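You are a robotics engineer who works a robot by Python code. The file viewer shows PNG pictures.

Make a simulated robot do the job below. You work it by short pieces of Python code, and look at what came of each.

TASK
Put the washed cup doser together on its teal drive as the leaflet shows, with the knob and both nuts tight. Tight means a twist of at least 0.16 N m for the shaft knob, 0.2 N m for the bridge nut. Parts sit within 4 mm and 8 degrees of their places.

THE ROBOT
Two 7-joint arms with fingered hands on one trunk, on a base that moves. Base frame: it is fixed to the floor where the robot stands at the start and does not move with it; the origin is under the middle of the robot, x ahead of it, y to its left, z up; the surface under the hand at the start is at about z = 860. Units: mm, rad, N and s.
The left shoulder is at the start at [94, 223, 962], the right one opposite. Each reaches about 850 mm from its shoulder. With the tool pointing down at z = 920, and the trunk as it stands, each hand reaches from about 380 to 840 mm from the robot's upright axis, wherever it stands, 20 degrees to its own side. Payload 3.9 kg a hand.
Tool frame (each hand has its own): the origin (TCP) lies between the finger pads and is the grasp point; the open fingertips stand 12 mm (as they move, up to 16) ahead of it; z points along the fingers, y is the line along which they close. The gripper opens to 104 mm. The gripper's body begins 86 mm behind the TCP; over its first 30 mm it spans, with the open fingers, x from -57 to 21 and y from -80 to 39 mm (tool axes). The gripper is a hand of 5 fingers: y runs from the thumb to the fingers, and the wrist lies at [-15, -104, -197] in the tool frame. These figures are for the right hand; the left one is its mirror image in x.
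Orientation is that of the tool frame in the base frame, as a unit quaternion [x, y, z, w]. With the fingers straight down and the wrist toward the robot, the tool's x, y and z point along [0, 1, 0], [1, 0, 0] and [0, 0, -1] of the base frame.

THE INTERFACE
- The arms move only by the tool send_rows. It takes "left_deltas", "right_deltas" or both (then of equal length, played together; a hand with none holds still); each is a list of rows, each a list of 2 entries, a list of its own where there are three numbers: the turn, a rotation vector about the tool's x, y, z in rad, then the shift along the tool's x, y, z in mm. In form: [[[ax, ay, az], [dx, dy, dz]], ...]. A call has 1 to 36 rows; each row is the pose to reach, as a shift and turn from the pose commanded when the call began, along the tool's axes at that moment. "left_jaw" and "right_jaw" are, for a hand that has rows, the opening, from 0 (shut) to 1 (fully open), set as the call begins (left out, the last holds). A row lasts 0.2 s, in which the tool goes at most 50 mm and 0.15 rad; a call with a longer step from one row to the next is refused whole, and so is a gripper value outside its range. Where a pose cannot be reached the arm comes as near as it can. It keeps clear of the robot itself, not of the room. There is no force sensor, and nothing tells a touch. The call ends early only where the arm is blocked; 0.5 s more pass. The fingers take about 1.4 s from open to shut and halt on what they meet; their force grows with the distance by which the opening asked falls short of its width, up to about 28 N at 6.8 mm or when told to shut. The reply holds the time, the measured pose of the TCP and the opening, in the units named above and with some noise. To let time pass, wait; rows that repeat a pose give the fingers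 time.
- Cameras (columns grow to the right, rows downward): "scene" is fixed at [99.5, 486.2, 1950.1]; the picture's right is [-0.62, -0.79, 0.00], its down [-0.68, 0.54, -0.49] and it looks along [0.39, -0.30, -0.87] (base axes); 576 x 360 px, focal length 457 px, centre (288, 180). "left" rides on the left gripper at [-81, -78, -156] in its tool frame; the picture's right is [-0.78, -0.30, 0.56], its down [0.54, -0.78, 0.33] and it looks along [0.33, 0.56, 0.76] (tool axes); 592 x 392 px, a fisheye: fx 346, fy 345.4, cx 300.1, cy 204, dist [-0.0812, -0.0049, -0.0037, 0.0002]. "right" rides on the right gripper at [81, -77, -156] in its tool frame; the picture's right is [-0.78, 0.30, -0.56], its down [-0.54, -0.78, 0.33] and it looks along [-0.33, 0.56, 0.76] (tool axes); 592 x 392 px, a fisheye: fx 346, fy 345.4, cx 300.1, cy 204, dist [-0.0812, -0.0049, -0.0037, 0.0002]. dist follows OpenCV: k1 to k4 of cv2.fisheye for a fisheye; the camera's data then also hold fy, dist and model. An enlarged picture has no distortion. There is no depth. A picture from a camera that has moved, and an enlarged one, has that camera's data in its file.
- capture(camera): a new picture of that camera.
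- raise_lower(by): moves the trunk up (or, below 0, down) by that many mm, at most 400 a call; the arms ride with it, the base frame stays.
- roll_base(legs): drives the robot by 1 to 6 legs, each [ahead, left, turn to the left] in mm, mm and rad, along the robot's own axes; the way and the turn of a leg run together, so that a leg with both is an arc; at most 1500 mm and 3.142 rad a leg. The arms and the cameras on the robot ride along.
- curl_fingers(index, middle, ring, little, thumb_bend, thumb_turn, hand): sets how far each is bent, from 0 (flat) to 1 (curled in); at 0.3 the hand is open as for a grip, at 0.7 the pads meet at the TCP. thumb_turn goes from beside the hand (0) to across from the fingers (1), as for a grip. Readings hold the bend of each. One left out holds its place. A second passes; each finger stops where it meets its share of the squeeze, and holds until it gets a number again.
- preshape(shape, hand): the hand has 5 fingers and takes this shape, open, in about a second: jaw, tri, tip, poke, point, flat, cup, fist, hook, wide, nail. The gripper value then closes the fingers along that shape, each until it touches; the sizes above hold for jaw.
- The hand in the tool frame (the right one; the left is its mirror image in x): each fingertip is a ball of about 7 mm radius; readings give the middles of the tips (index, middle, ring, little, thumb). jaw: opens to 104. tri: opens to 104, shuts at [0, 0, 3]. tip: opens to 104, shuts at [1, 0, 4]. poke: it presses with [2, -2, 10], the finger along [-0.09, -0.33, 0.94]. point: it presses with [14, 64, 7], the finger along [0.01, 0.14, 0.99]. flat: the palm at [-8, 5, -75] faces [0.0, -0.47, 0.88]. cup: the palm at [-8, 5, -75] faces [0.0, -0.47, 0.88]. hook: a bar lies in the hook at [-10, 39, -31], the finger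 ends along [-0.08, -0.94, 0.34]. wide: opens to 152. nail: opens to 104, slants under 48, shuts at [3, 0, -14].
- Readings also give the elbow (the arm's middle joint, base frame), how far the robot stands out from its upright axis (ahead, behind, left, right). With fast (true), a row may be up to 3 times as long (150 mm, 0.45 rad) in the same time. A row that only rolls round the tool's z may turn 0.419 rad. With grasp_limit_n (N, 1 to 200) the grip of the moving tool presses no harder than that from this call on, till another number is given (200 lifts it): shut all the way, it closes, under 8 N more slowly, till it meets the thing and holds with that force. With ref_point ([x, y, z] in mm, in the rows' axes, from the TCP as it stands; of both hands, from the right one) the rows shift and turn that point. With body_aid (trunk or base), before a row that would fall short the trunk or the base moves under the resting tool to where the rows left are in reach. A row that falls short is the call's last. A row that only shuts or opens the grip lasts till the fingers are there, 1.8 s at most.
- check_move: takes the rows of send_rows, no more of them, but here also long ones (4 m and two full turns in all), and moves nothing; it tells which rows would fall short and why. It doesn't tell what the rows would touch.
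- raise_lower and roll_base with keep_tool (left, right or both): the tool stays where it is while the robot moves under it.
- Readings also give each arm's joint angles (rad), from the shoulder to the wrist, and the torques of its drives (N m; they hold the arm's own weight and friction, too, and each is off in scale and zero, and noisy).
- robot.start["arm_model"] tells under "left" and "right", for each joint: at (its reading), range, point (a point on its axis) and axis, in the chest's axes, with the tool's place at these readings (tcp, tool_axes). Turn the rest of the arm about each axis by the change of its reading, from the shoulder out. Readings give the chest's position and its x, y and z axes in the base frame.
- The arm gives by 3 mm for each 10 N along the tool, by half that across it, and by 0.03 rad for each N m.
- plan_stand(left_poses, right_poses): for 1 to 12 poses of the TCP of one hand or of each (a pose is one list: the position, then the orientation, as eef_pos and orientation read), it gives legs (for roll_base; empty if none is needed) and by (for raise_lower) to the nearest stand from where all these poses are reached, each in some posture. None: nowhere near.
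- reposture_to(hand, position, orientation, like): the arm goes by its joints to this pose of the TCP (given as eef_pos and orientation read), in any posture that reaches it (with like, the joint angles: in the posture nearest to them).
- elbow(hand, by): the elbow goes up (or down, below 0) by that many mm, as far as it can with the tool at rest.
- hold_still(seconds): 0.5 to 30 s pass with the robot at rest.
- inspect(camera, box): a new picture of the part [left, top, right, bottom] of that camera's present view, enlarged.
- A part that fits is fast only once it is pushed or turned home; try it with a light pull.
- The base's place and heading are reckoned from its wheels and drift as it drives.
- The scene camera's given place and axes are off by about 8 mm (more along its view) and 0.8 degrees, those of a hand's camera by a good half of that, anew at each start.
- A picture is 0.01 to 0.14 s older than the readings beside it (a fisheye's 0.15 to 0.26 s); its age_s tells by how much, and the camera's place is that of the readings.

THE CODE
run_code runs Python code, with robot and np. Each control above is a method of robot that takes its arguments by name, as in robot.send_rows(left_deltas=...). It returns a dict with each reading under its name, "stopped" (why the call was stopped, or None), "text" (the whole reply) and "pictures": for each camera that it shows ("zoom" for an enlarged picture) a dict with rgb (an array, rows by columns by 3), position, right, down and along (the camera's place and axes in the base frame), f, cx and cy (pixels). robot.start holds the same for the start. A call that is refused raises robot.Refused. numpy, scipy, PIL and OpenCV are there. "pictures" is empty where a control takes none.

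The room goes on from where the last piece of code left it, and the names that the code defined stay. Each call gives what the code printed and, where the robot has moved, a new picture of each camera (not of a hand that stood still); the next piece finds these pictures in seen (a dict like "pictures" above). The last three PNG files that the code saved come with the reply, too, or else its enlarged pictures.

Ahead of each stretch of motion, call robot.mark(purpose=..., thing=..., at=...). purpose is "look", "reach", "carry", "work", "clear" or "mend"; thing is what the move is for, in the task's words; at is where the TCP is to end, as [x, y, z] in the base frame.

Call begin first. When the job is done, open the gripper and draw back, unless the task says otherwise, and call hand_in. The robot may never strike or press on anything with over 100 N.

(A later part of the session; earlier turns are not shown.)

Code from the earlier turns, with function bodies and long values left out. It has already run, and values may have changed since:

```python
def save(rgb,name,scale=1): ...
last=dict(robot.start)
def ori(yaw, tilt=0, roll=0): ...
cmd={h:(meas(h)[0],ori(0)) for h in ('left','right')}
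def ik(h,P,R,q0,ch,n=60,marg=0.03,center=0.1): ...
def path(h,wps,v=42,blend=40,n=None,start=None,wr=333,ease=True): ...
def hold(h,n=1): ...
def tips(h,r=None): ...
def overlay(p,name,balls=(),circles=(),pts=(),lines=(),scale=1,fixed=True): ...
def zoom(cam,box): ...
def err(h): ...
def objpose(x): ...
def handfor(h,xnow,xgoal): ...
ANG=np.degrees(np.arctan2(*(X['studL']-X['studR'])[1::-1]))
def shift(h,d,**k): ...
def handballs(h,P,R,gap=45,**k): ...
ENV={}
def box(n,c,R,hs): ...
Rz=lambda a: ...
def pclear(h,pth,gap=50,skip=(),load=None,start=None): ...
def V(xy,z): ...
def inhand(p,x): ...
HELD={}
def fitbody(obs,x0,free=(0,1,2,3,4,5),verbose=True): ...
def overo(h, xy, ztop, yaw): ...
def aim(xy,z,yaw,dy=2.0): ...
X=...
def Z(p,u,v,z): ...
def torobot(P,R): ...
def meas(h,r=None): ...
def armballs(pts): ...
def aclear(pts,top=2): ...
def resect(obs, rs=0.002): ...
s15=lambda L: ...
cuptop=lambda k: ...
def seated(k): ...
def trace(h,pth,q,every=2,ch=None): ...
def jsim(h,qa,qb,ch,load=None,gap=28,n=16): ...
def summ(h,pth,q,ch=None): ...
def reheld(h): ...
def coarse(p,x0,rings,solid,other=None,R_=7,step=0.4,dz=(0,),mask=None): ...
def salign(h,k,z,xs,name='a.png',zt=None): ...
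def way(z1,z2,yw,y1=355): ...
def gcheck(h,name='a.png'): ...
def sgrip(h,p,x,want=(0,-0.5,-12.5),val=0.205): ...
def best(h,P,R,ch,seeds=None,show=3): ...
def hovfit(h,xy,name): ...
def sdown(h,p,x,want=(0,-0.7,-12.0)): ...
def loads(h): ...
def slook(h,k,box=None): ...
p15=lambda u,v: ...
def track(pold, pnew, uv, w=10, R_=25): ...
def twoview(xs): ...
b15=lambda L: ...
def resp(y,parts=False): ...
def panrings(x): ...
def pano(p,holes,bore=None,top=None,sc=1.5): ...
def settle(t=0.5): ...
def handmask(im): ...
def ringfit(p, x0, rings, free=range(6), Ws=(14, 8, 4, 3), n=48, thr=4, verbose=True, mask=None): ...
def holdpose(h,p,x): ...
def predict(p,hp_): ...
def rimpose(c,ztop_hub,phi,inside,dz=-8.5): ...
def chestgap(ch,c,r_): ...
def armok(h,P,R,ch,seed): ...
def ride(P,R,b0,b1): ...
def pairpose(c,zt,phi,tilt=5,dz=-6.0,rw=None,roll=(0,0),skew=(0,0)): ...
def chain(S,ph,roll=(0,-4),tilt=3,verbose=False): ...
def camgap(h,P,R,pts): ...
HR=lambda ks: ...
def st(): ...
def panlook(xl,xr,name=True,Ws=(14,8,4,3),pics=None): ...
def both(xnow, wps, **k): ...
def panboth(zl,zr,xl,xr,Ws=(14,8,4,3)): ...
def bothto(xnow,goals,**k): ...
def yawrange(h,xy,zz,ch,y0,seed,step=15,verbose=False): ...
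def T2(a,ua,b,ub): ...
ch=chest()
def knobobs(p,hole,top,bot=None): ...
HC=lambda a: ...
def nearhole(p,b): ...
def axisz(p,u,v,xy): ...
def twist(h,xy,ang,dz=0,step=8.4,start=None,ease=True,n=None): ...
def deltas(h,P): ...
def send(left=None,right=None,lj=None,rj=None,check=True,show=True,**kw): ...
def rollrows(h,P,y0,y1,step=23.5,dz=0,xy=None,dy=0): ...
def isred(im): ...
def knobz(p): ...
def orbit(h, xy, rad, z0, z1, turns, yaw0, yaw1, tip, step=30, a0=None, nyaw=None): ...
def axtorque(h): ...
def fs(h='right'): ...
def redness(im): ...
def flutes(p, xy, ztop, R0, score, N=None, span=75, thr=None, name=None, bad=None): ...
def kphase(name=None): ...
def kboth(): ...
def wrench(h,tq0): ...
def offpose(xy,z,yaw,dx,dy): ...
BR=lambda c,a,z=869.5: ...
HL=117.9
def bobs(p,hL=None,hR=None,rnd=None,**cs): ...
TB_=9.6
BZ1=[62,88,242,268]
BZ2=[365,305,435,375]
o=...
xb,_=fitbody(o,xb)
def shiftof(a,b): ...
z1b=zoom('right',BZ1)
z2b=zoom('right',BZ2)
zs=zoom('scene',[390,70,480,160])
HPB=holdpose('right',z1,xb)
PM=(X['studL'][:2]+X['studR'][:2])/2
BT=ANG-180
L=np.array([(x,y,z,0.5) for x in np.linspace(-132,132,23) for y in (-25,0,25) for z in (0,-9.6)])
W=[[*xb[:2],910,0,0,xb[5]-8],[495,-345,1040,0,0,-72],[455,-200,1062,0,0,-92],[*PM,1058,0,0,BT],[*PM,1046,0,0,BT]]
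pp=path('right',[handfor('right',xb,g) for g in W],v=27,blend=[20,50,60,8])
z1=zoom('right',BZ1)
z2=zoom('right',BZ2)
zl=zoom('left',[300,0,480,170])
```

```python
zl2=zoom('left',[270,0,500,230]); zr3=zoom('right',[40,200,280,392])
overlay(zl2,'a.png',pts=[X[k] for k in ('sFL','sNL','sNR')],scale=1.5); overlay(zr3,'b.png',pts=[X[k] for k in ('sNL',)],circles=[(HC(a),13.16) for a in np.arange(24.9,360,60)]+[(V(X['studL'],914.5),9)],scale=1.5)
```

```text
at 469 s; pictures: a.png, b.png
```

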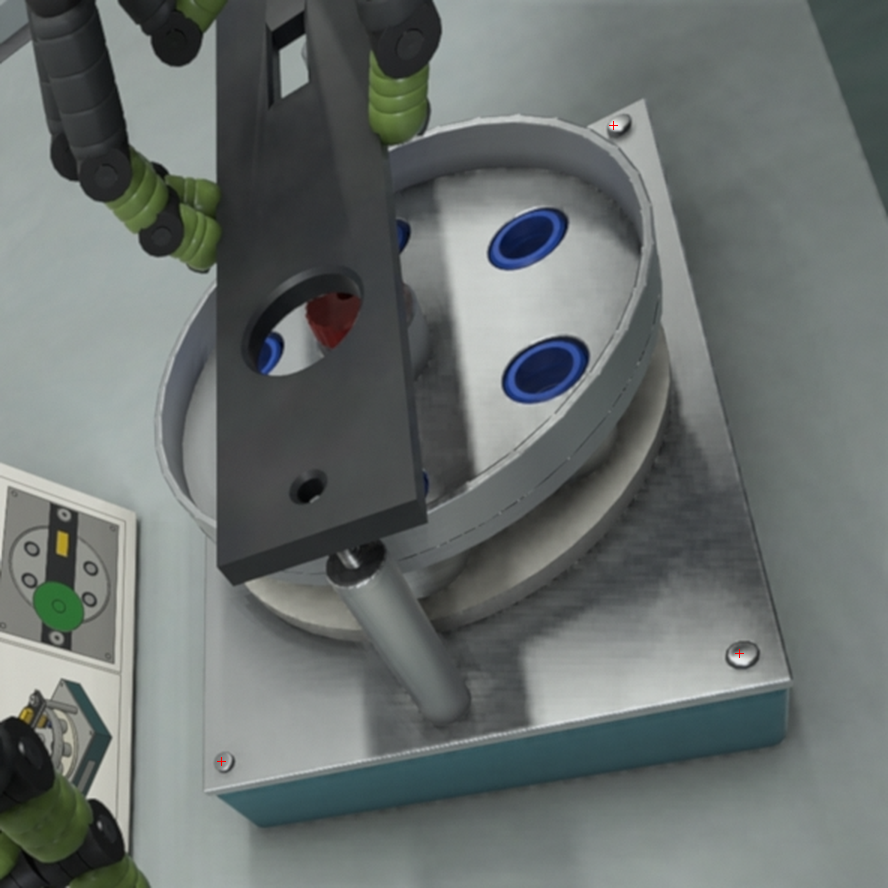

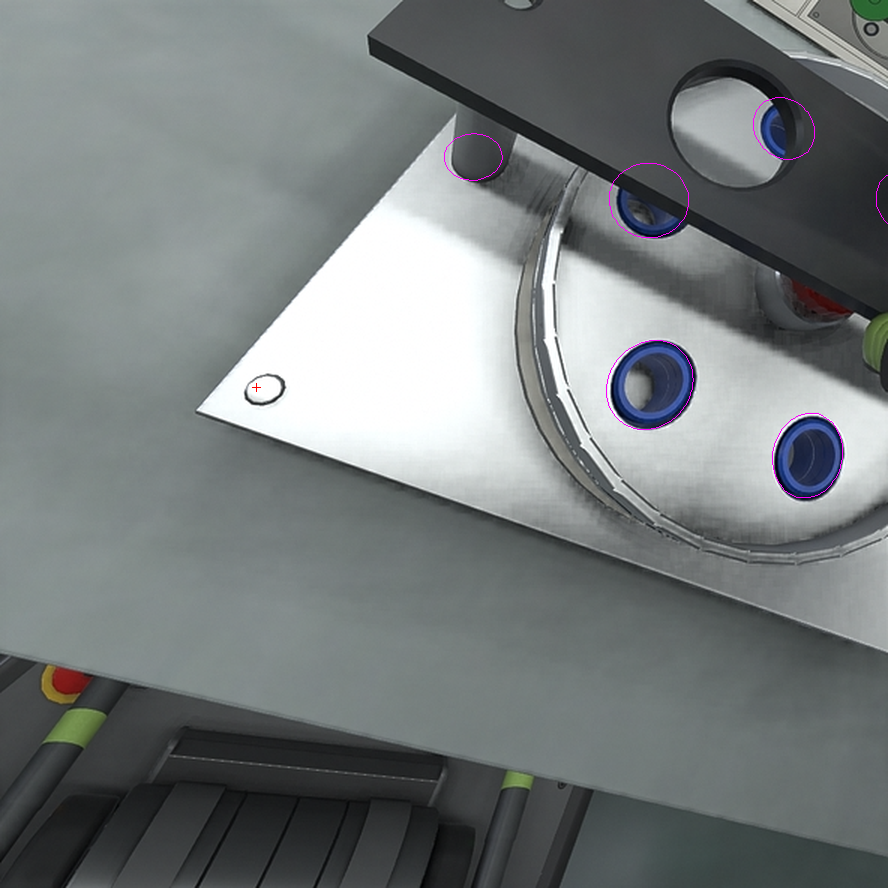

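```python
resect([(zl2,X['sNR'],p15(619,124)),(zl2,X['sNL'],p15(742,654)),(zl2,X['sFL'],p15(225,761)),(zl,X['sNR'],p15(688,112)),(zl,X['sNL'],p15(850,807)),(zl,(V(X['studL'],1011.3),9),s15([(302,695),(309,713),(325,720),(350,714),(372,697),(381,675)])),(zl,(HC(204.9),13.16),b15([514,622,217,302])),(zl,(HC(144.9),13.16),b15([533,650,386,477]))])
resect([(zr3,X['sNL'],p15(265,389)),(z1,(V(X['studL'],914.5),9),s15([(299,650),(308,672),(335,684),(365,682),(388,664)])),(zr3,(HC(144.9),13.16),b15([611,697,340,430])),(zr3,(HC(204.9),13.16),b15([775,845,416,501]))])
o_r=bobs(z1,hL=[367,453,336,404],rnd=[653,878,481,699],cmpt=(420,191),cmmt=(161,442),cmmb=(165,475))+bobs(z2,hR=[521,608,222,364],cpmt=(668,714),cpmb=(559,704))
o_l=bobs(zl,hL=[253,305,564,611],rnd=[190,354,296,441],cmpt=(160,692),cmmt=(422,602),cmmb=(436,634),cmpb=(181,715))
x0=predict(z1,HPB); print(x0)
def holes(x): P,R=objpose(x); return [(P+R.apply([s*HL,0,-TB_])-X[k]).round(1).tolist() for s,k in ((-1,'studL'),(1,'studR'))]
for o in (o_r,o_l,o_r+o_l): x,_=fitbody(o,x0); print(holes(x))
```

```text
camera offset [-0.66  0.69  0.65] [-0.09 -0.1   0.23] [[0, 1], [0, 0], [-1, 0], [-1, 0], [0, 0], [-1, 0, 0, -1, -1, -1], [0, -1, 0, 0], [2, 1, -1, -1]]
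camera offset [-0.23  1.8   1.85] [0.03 0.01 0.13] [[1, 0], [-1, 0, -1, 0, 1], [0, 0, 2, 1], [1, 0, -1, -1]]
[ 415.34  -49.84 1045.94    0.2     0.2   -94.7 ]
fit [ 415.33  -47.79 1047.59    0.44    0.03  -94.34] res [[-1, 0, 0, 0], [-1, 1, -1, 2], [0, 1], [1, 0], [0, -1], [0, 0, 0, 2], [-1, -2], [1, 0]]
[[-0.7, -0.2, 9.9], [1.5, -0.2, 8.1]]
fit [ 416.36  -47.29 1045.89    0.23   -0.56  -94.13] res [[1, 1, 0, 0], [0, 0, -1, 1], [0, -1], [-1, 0], [0, 0], [0, 1]]
[[0.0, 0.3, 7.8], [3.0, 0.3, 6.8]]
fit [ 415.66  -47.35 1046.8    -0.13   -0.16  -94.55] res [[-2, -1, 1, 1], [-4, -2, -1, 0], [-1, 3], [1, 0], [2, -1], [-1, 1, 0, 2], [-1, -1], [1, 0], [0, 0, -1, 0], [0, 0, -3, 0], [-1, -1], [-2, 1], [-1, 0], [-1, 0]]
[[0.1, 0.1, 7.9], [1.4, 0.2, 8.5]]
at 469 s; pictures: none, as the robot has not moved
```

```python
xb=x.copy(); xb[5]=-94.48; xb[3:5]=0; HPB=holdpose('right',z1,x)
w1=handfor('right',xb,[*PM,1042,0,0,BT]); w2=handfor('right',xb,[*PM,1032,0,0,BT])
pp=[w1]+path('right',[w2],start=w1,n=3,ease=False)+[w2]
r=send(right=pp,show=False); print(fs())
z1=zoom('right',BZ1); z2=zoom('right',BZ2); zl=zoom('left',[300,0,480,170])
save(z1['rgb'],'a.png',1.5); save(z2['rgb'],'b.png',1.5); save(zl['rgb'],'c.png',1.5)
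```

```text
gap 45.7 tips [[8.8, 29.8, 3.4], [-8.6, 29.1, 4.2], [0.1, -34.1, 2.5]] err [-0.9 -1.   0.6] tq [-1.02, -0.58, -0.2] Mz 0.26
at 471 s; pictures: scene, right, a.png, b.png, c.png
```

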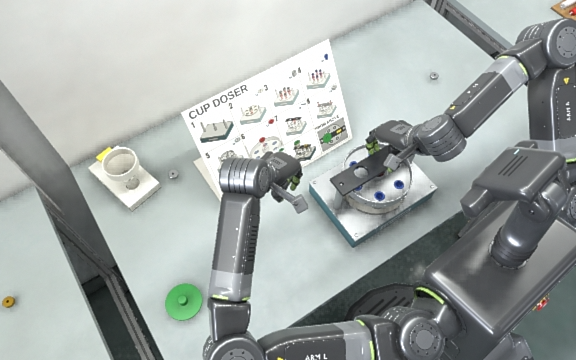

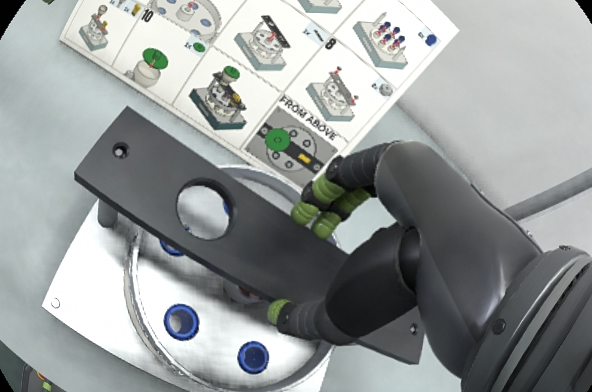

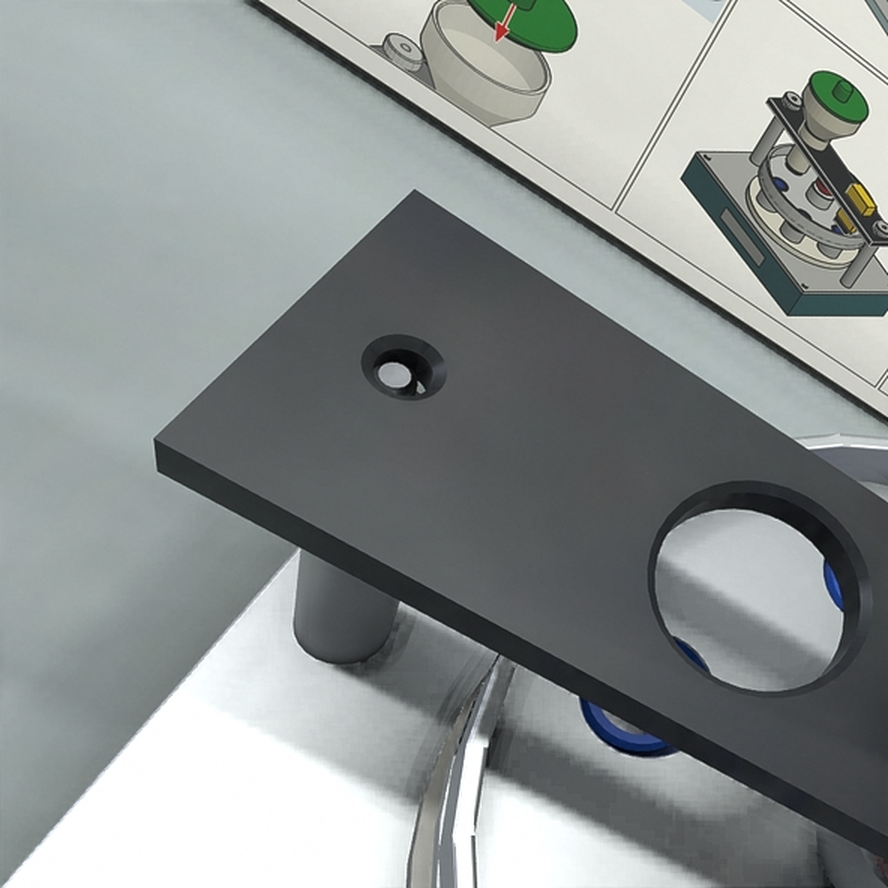

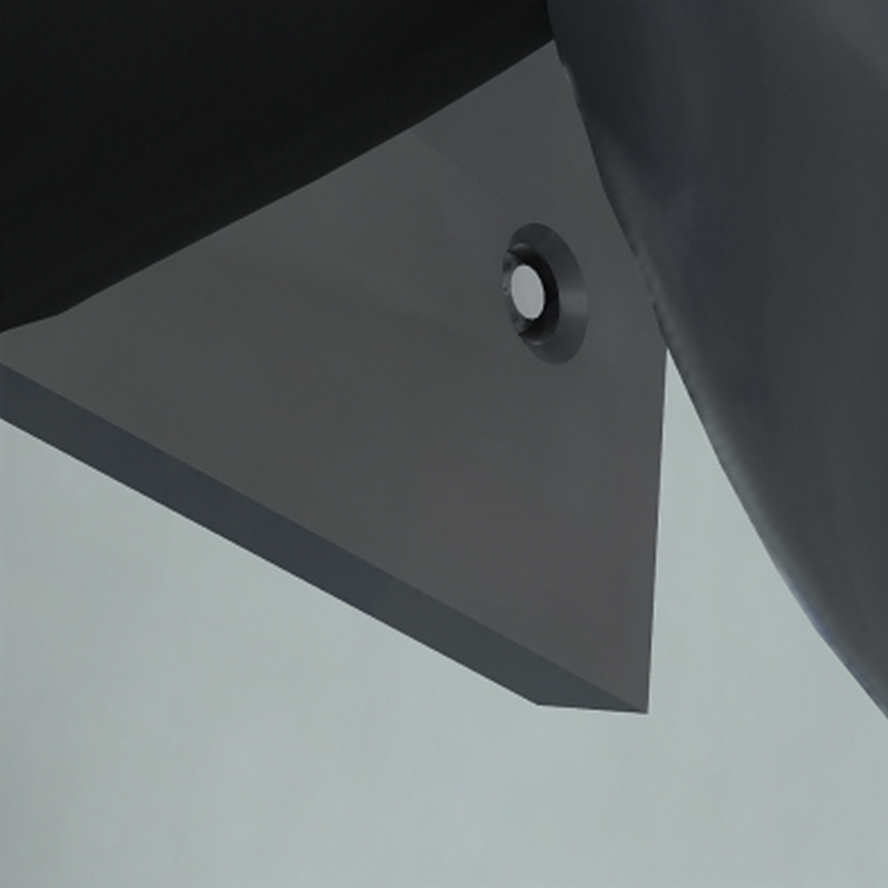

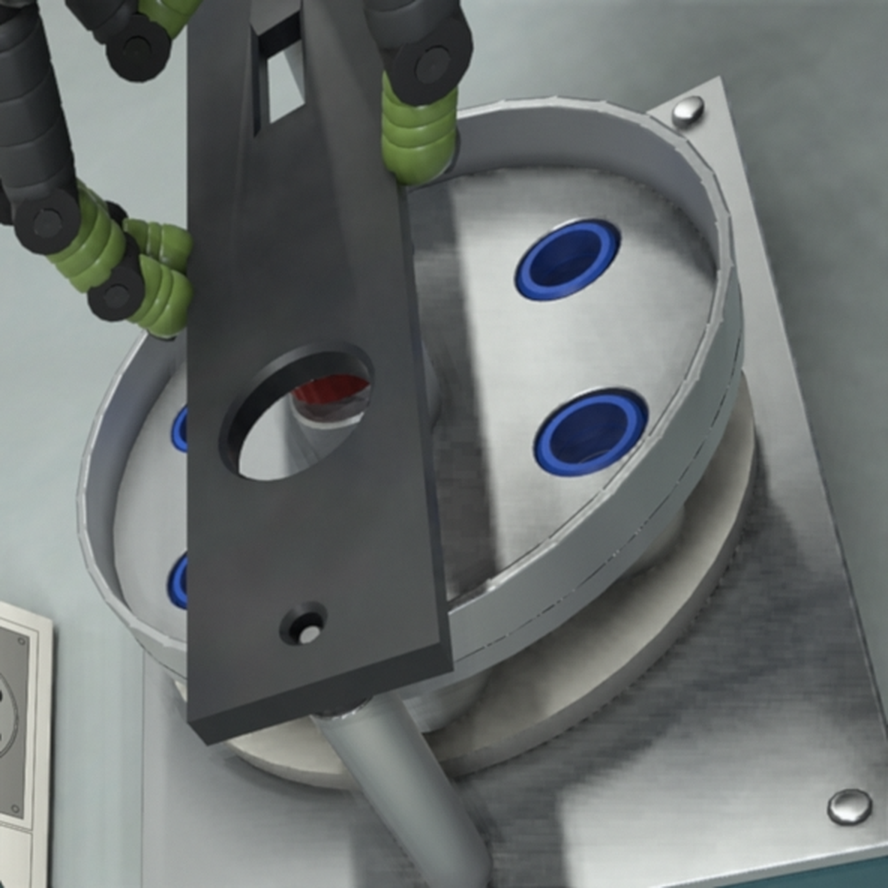

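```python
pp=shift('right',[0.4,0,-13],n=4,ease=False); r=send(right=pp+pp[-1:],show=False); print(fs(),meas('right')[0])
r=send(right=shift('right',[0,0,2],n=1)*3,rj=0.6,show=False,check=False); print(fs())
z1=zoom('right',BZ1); z2=zoom('right',BZ2); zl=zoom('left',[300,0,480,170])
save(z1['rgb'],'a.png',1.5); save(z2['rgb'],'b.png',1.5); save(zl['rgb'],'c.png',1.5)
```

```text
gap 45.7 tips [[9.2, 27.6, 3.9], [-8.4, 28.7, 3.5], [0.1, -34.1, 2.5]] err [-1.3 -1.2  3. ] tq [-0.98, -0.58, -0.14] Mz 0.19 [ 416.07  -51.49 1026.2 ]
gap 63.4 tips [[8.6, 37.9, 4.7], [-7.6, 38.2, 3.6], [0.2, -41.1, 2.3]] err [-1.1 -1.7  1.1] tq [-0.89, -0.05, -0.07] Mz 0.18
at 473 s; pictures: scene, right, a.png, b.png, c.png
```

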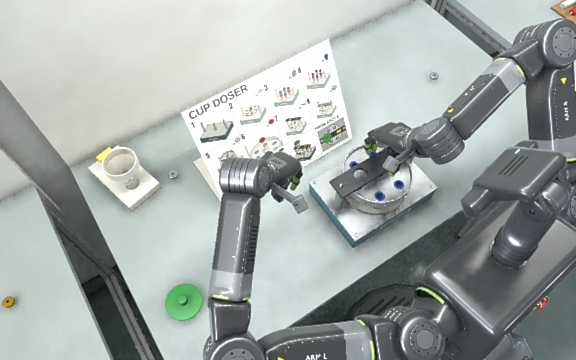

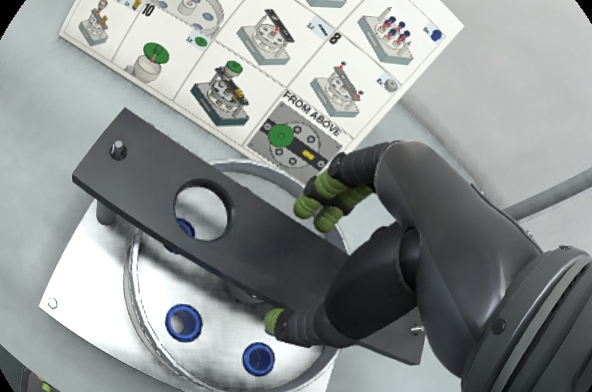

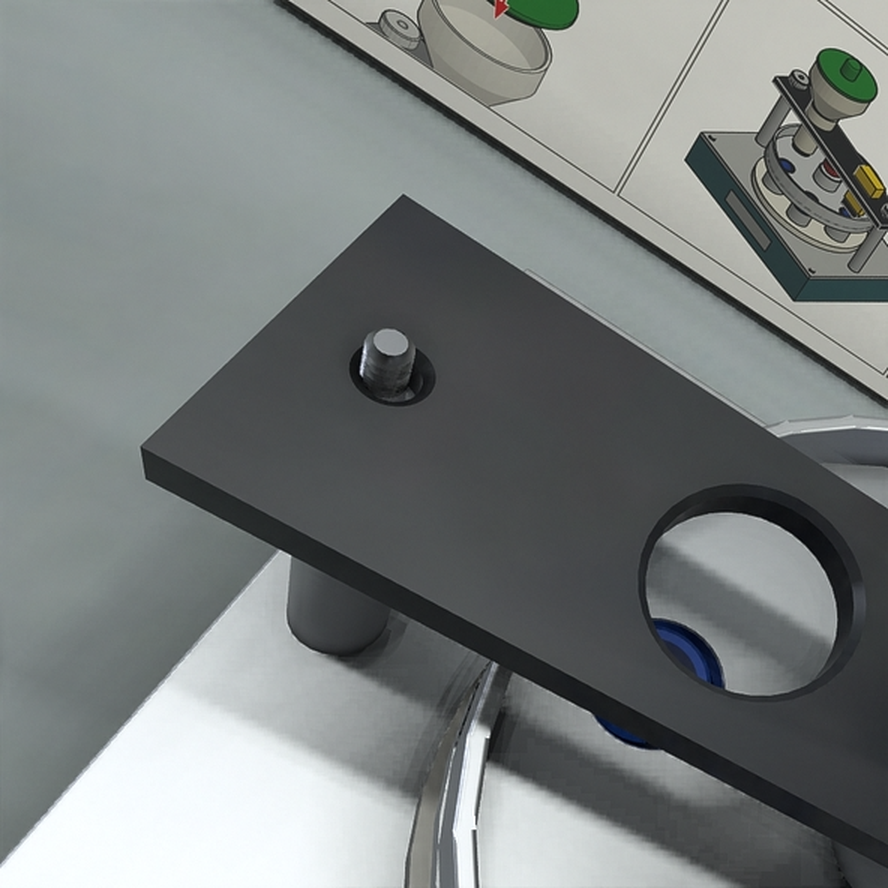

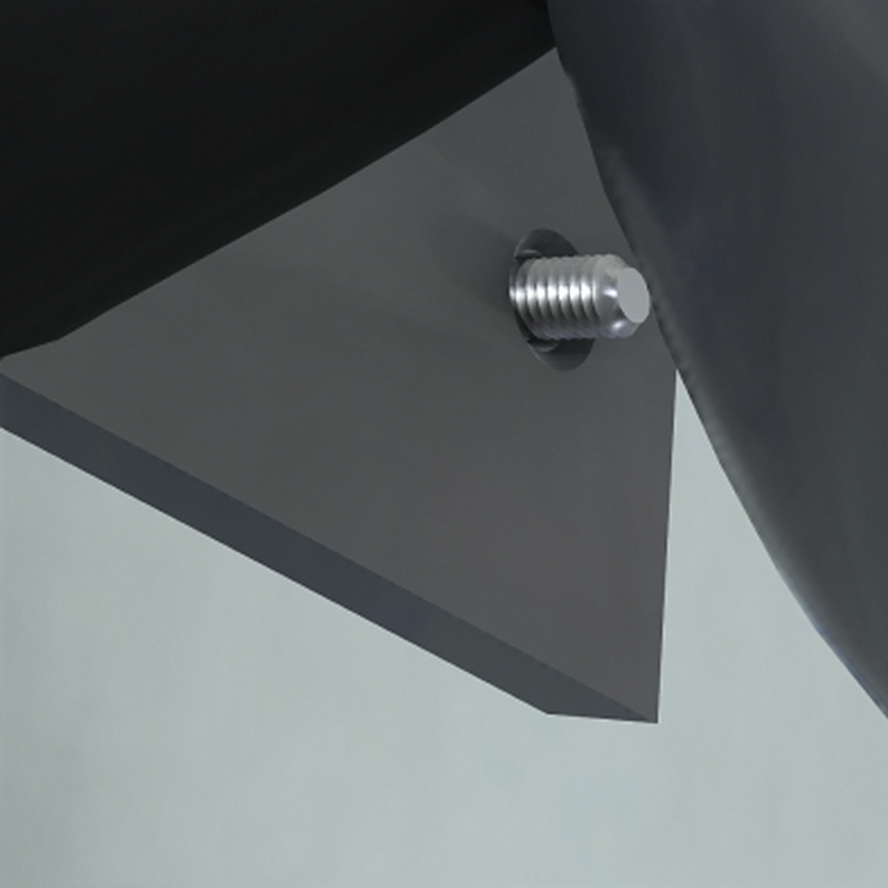

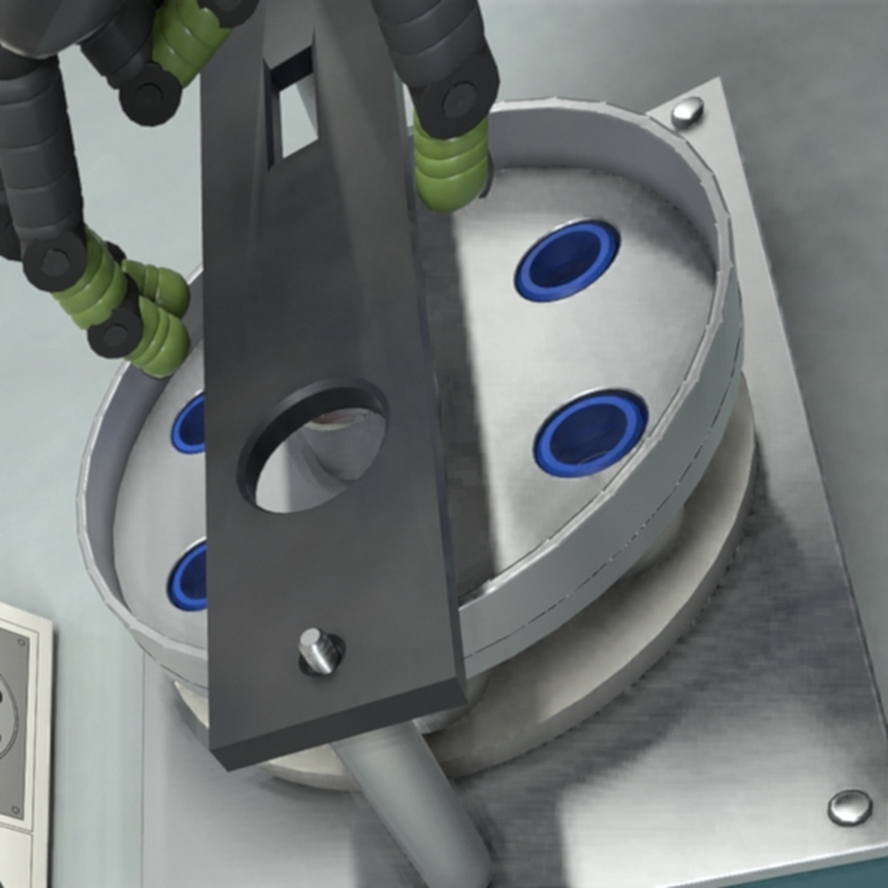

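```python
box('bridge',V(PM,1016.8),Rz(BT),(132.7,25.75,4.8)); NR=np.array([595.5,-492.4])
g=aim(NR,873.0,55,1.2); pre=(g[0]+[0,0,28],g[1]); p0,R0=cmd['right']
pp=path('right',[(p0+[0,0,32],R0),(V((505,-200),1055),ori(20)),(V((580,-440),975),ori(50)),(pre[0]+[0,0,18],g[1]),pre],v=48,blend=[18,60,50,12])
pclear('right',pp[:3],62); pclear('right',pp[2:],45,start=pp[1]); print(summ('right',pp+[g],last['right_joint angles']))
robot.mark(purpose='reach',thing='bridge nut',at=torobot(*g)[0].tolist())
r=send(right=pp[:2],show=False) if False else None
r=send(right=pp+pp[-1:],rj=0.56,show=False); print(fs())
zk=zoom('right',[230,190,350,310]); overlay(zk,'a.png',circles=[(V(NR,875.4),3.3),(V(NR,874.4),13)],pts=tips('right')[[0,1,4]],scale=1.5)
zl=zoom('left',[320,0,420,6]); overlay(zl,'b.png',pts=[X['studR']],scale=1.5)
```

```text
right 3 rows, clear [(3.9, 'bridge', 0), (26.7, 'knob', 0), (36.5, 'shaft', 0), (50.3, 'studR', 2)]
right 13 rows, clear [(20.2, 'nutR', 12), (24.4, 'bridge', 1), (29.0, 'table', 12), (38.0, 'studR', 1)]
(array([ 1.78,  1.12, -1.73,  1.  ,  2.25, -1.24, -1.2 ]), array([ 251., -529., 1086.]), 0, (159, 'table', 15), np.float64(1.49))
gap 58.6 tips [[8.7, 37.2, 5.0], [-9.2, 35.8, 4.3], [-0.5, -36.7, 3.4]] err [ 1.  -0.   1.5] tq [0.46, 0.44, -0.09] Mz 0.11
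at 477 s; pictures: scene, right, a.png, b.png
```

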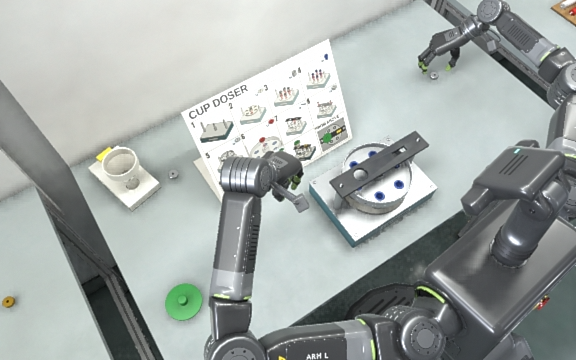

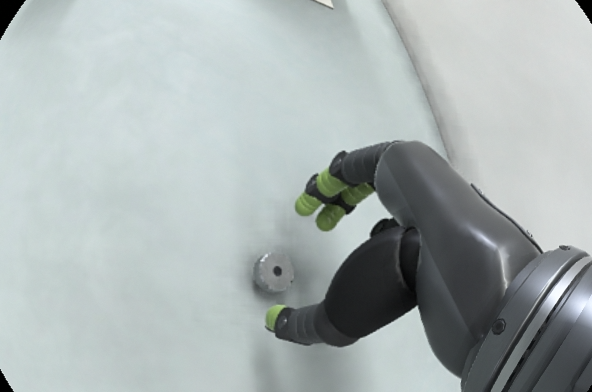

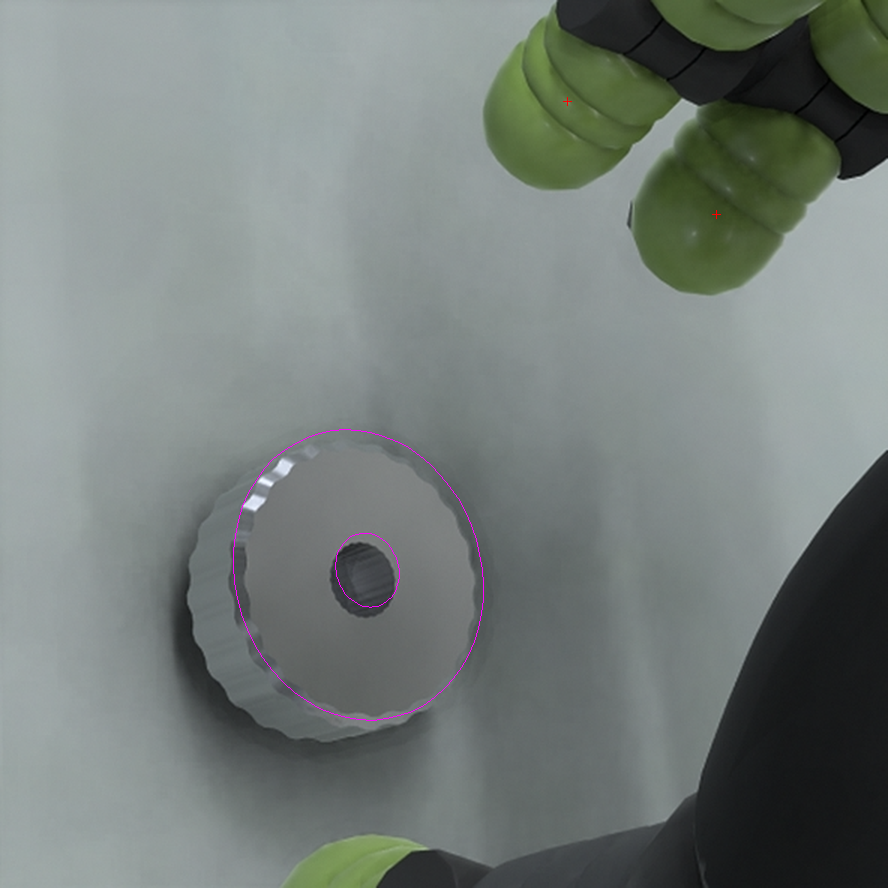

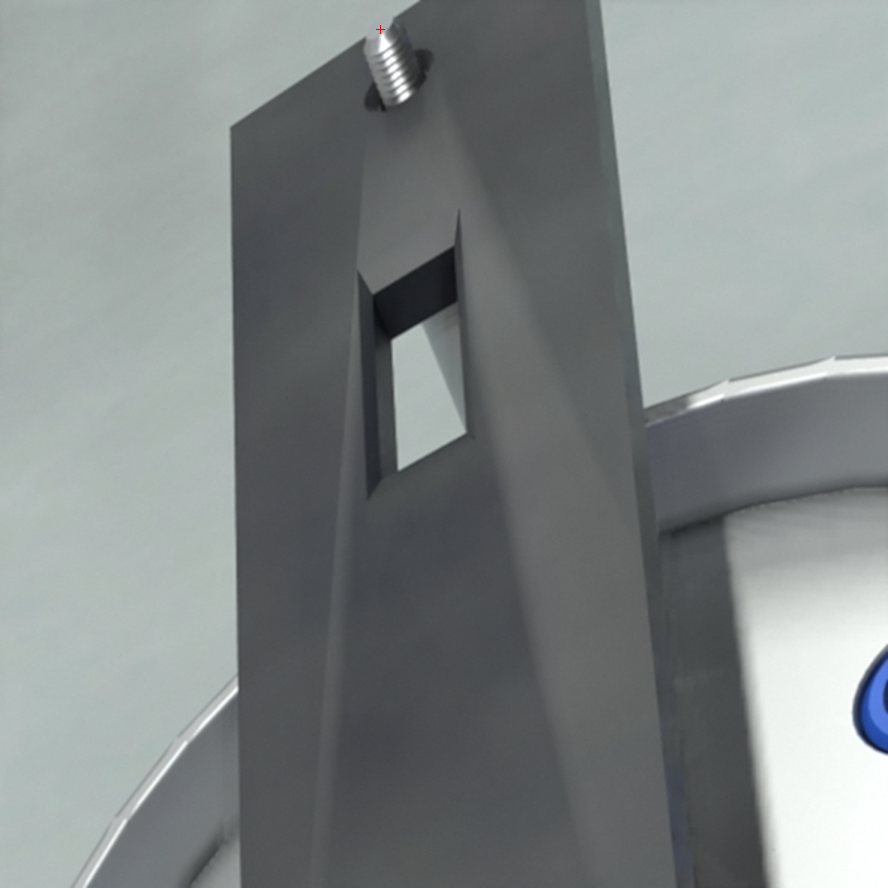

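```python
nx,_=fitbody([(zk,(0,0,0),3.3,b15([331,397,541,617])),(zk,(0,0,-1),12.8,b15([228,483,440,727]))],[*NR,875.0,0,0,0],free=(0,1))
NR=nx[:2].copy(); g=aim(NR,873.0,55,1.2); w=(g[0]-err('right')*[0.8,0.8,0.6],g[1])
r=send(right=path('right',[w],n=5)+[w],rj=0.36,show=False); print(meas('right')[0]-g[0],tips('right')[[0,1,4]].round(1))
NB=[240,195,360,315]; zk0=zoom('right',NB)
r=send(right=hold('right',3),rj=0.165,grasp_limit_n=10,show=False,check=False); print(fs())
robot.mark(purpose='carry',thing='bridge nut',at=torobot(V(X['studR'],1045),g[1])[0].tolist())
pp=shift('right',[0,0,26],n=4); r=send(right=pp+pp[-1:],show=False); print(fs())
zk=zoom('right',NB); save(zk0['rgb'],'a.png',1.5); save(zk['rgb'],'b.png',1.5)
```

```text
fit [ 595.2  -493.08  875.      0.      0.      0.  ] res [[1, -1, 1, -1], [2, -3, 0, 0]]
[-0.07 -0.15 -0.2 ] [[ 602.8 -466.5  869.1]
 [ 617.5 -477.4  869. ]
 [ 580.7 -513.   869.7]]
gap 20.8 tips [[7.6, 15.1, 3.7], [-8.3, 16.2, 4.7], [1.3, -17.0, 2.4]] err [ 0.9 -0.2  0.6] tq [0.44, 0.45, -0.07] Mz 0.08
gap 20.4 tips [[8.8, 15.8, 2.7], [-8.3, 16.2, 4.7], [-0.1, -18.3, 2.6]] err [-1.3 -1.6 -0.2] tq [0.43, 0.37, -0.02] Mz 0.04
at 482 s; pictures: scene, right, a.png, b.png
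```

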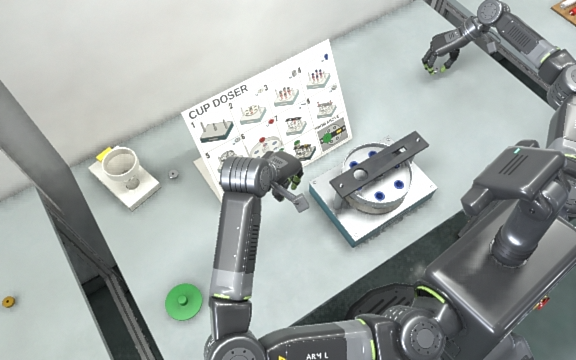

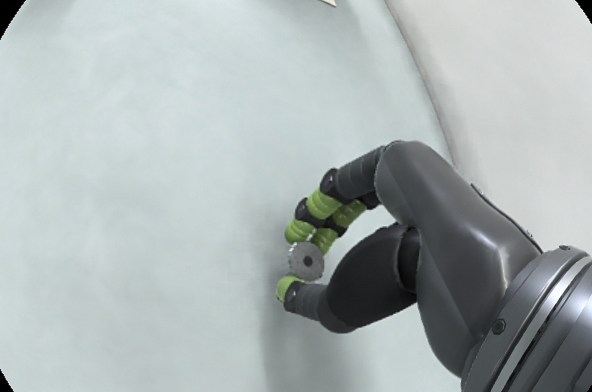

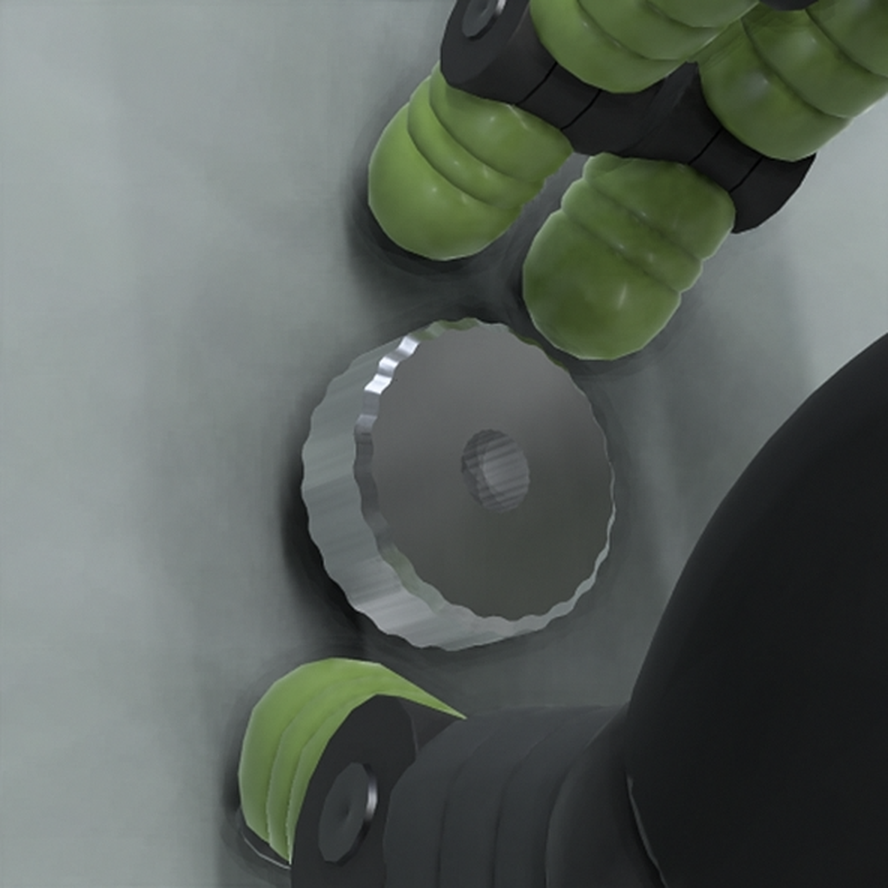

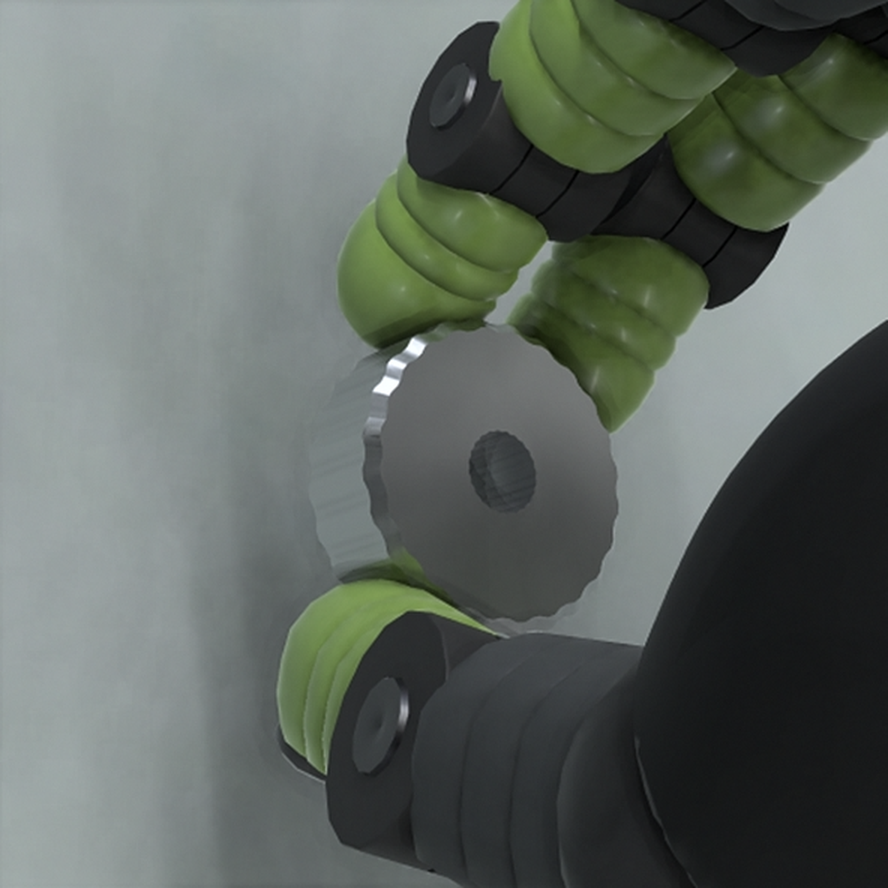

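```python
del ENV['nutR']; PRs=X['studR'][:2].copy(); PLs=X['studL'][:2].copy()
P,R=meas('right'); nc=Z(zk,*p15(503,471),P[2]+2.4); HELD['right']=(R.inv().apply(nc-P),np.array([0,0,-1.])); print(HELD['right'])
g2=overo('right',PRs,1050,125); p0,R0=cmd['right']
pc=path('right',[(p0+[-15,15,50],ori(60)),(V((480,-290),1050),ori(100)),(g2[0]+[8,-15,22],ori(122)),g2],v=45,blend=[30,60,18])
q,*o=summ('right',pc,last['right_joint angles']); print(q,o); pclear('right',pc,20,load=np.array([[0,-0.5,5,13]]))
for yaw in range(125,-106,-20):
    Pq,Rq=aim(PRs,1036,yaw,1.0); q,e,pts=ik('right',Pq,Rq,q,ch,n=25,center=0); cw,rw=armballs(pts); c,r_=handballs('right',Pq,Rq,30)
    print(yaw,q.round(1),round(e),pts[3].round(),'cam',camgap('right',Pq,Rq,pts),'chest',chestgap(ch,cw[:9],rw[:9]),chestgap(ch,c,r_),aclear(pts,1))
```

```text
(array([-0.69,  0.31, -2.4 ]), array([ 0.,  0., -1.]))
[ 2.07  0.85 -1.51  1.8   2.48 -1.56 -1.1 ] [array([ 306., -478., 1159.]), 0, (174, 'table', 0), np.float64(1.63)]
right 13 rows, clear [(-0.4, 'studR', 12), (8.0, 'bridge', 12), (17.6, 'postR', 12), (23.6, 'table', 0)]
125 [ 2.1  0.9 -1.5  1.8  2.5 -1.5 -1.1] 0 [ 305. -479. 1156.] cam 61 chest 242 191 [(175, 'bridge')]
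105 [ 2.1  1.  -1.6  1.9  2.4 -1.3 -0.8] 0 [ 278. -501. 1158.] cam 87 chest 230 176 [(177, 'bridge')]
85 [ 2.2  1.  -1.6  2.1  2.2 -1.2 -0.4] 0 [ 251. -517. 1163.] cam 104 chest 205 138 [(177, 'studR')]
65 [ 2.3  1.1 -1.7  2.2  2.  -1.1 -0. ] 0 [ 232. -525. 1172.] cam 108 chest 174 104 [(177, 'studR')]
45 [ 2.4  1.1 -1.8  2.3  1.8 -1.1  0.5] 0 [ 223. -524. 1188.] cam 108 chest 140 73 [(176, 'bridge')]
25 [ 2.5  1.  -1.8  2.4  1.7 -1.2  1. ] 0 [ 226. -511. 1213.] cam 108 chest 104 70 [(175, 'bridge')]
5 [ 2.6  0.9 -1.8  2.4  1.6 -1.4  1.4] 0 [ 237. -485. 1246.] cam 108 chest 72 74 [(175, 'bridge')]
-15 [ 2.6  0.7 -1.9  2.4  1.7 -1.5  1.8] 0 [ 250. -448. 1278.] cam 108 chest 54 57 [(176, 'bridge')]
-35 [ 2.6  0.6 -1.9  2.3  1.8 -1.6  2.1] 0 [ 262. -409. 1303.] cam 108 chest 60 62 [(173, 'bridge')]
-55 [ 2.6  0.5 -2.   2.2  1.9 -1.7  2.4] 0 [ 272. -374. 1317.] cam 108 chest 76 83 [(168, 'bridge')]
-75 [ 2.6  0.4 -2.   2.   2.1 -1.8  2.7] 0 [ 280. -346. 1323.] cam 108 chest 92 113 [(163, 'bridge')]
-95 [ 2.6  0.3 -2.1  1.9  2.2 -1.8  2.9] 0 [ 287. -327. 1325.] cam 108 chest 109 148 [(162, 'bridge')]
at 482 s; pictures: none, as the robot has not moved
```

```python
r=send(right=pc+pc[-1:],show=False); print(fs())
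LR=[305,0,425,4]
zk=zoom('right',[190,170,380,360]); zl=zoom('left',LR)
overlay(zk,'a.png',pts=[X['studR'],V(PRs,1021.6)],lines=BR(PM,BT,1021.6),scale=1.5); overlay(zl,'b.png',pts=[X['studR'],V(PRs,1021.6)],lines=BR(PM,BT,1021.6),scale=1.5)
```

```text
gap 19.9 tips [[8.5, 14.4, 2.5], [-10.1, 16.5, 4.5], [0.5, -18.4, 3.5]] err [-1.7 -1.   1.6] tq [0.5, 0.44, -0.09] Mz 0.12
at 486 s; pictures: scene, right, a.png, b.png
```

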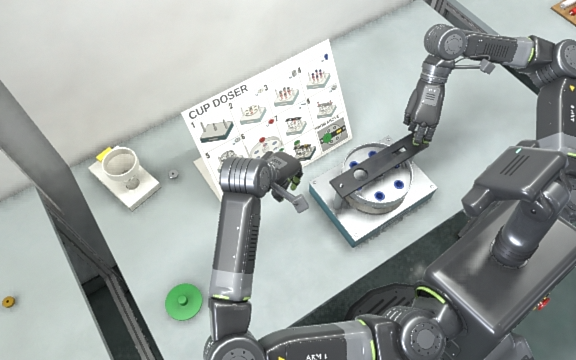

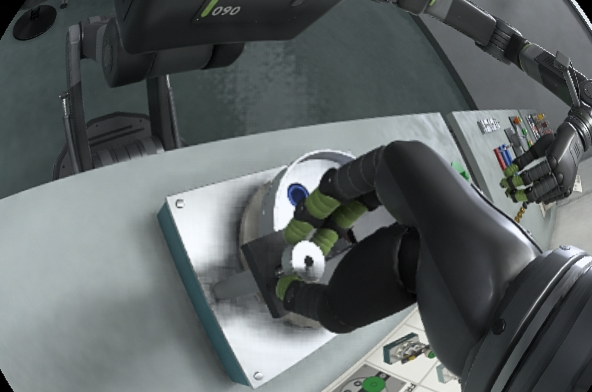

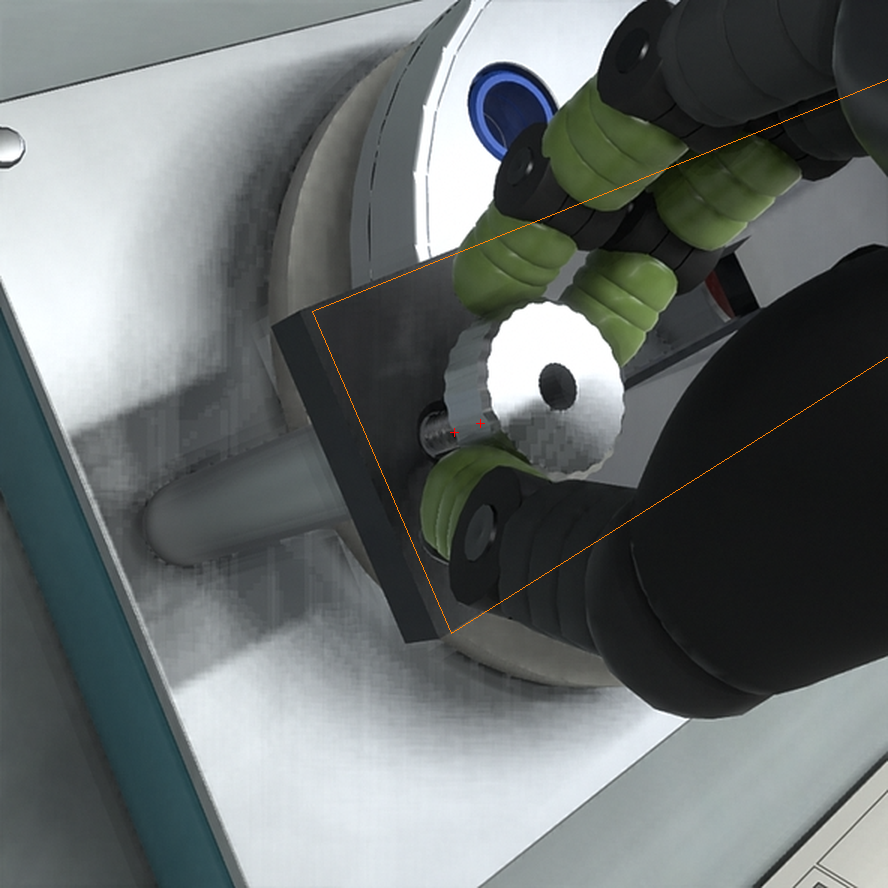

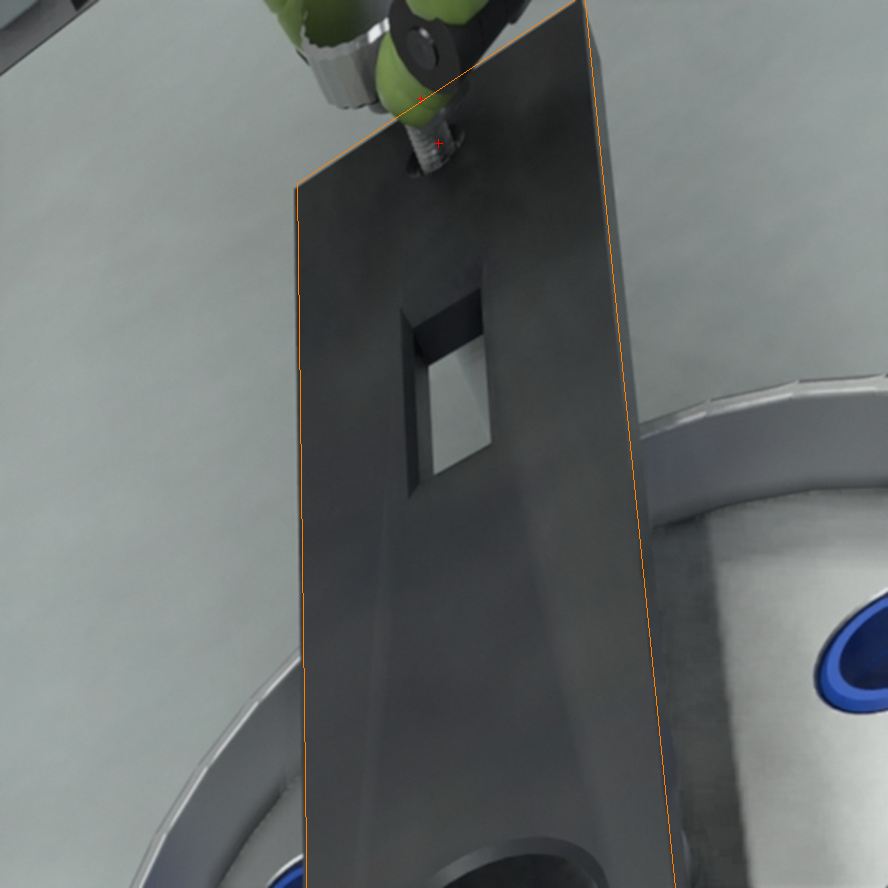

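```python
LR=[275,0,435,4]; zl=zoom('left',LR); zk=zoom('right',[228,215,343,330]); zr3=zoom('right',[140,180,350,392])
save(zl['rgb'][:296,148:444],'b.png',3); save(zk['rgb'],'a.png',1.5); overlay(zr3,'c.png',pts=[X['sNR'],X['sFR']],scale=1.5)
```

```text
at 486 s; pictures: b.png, a.png, c.png
```

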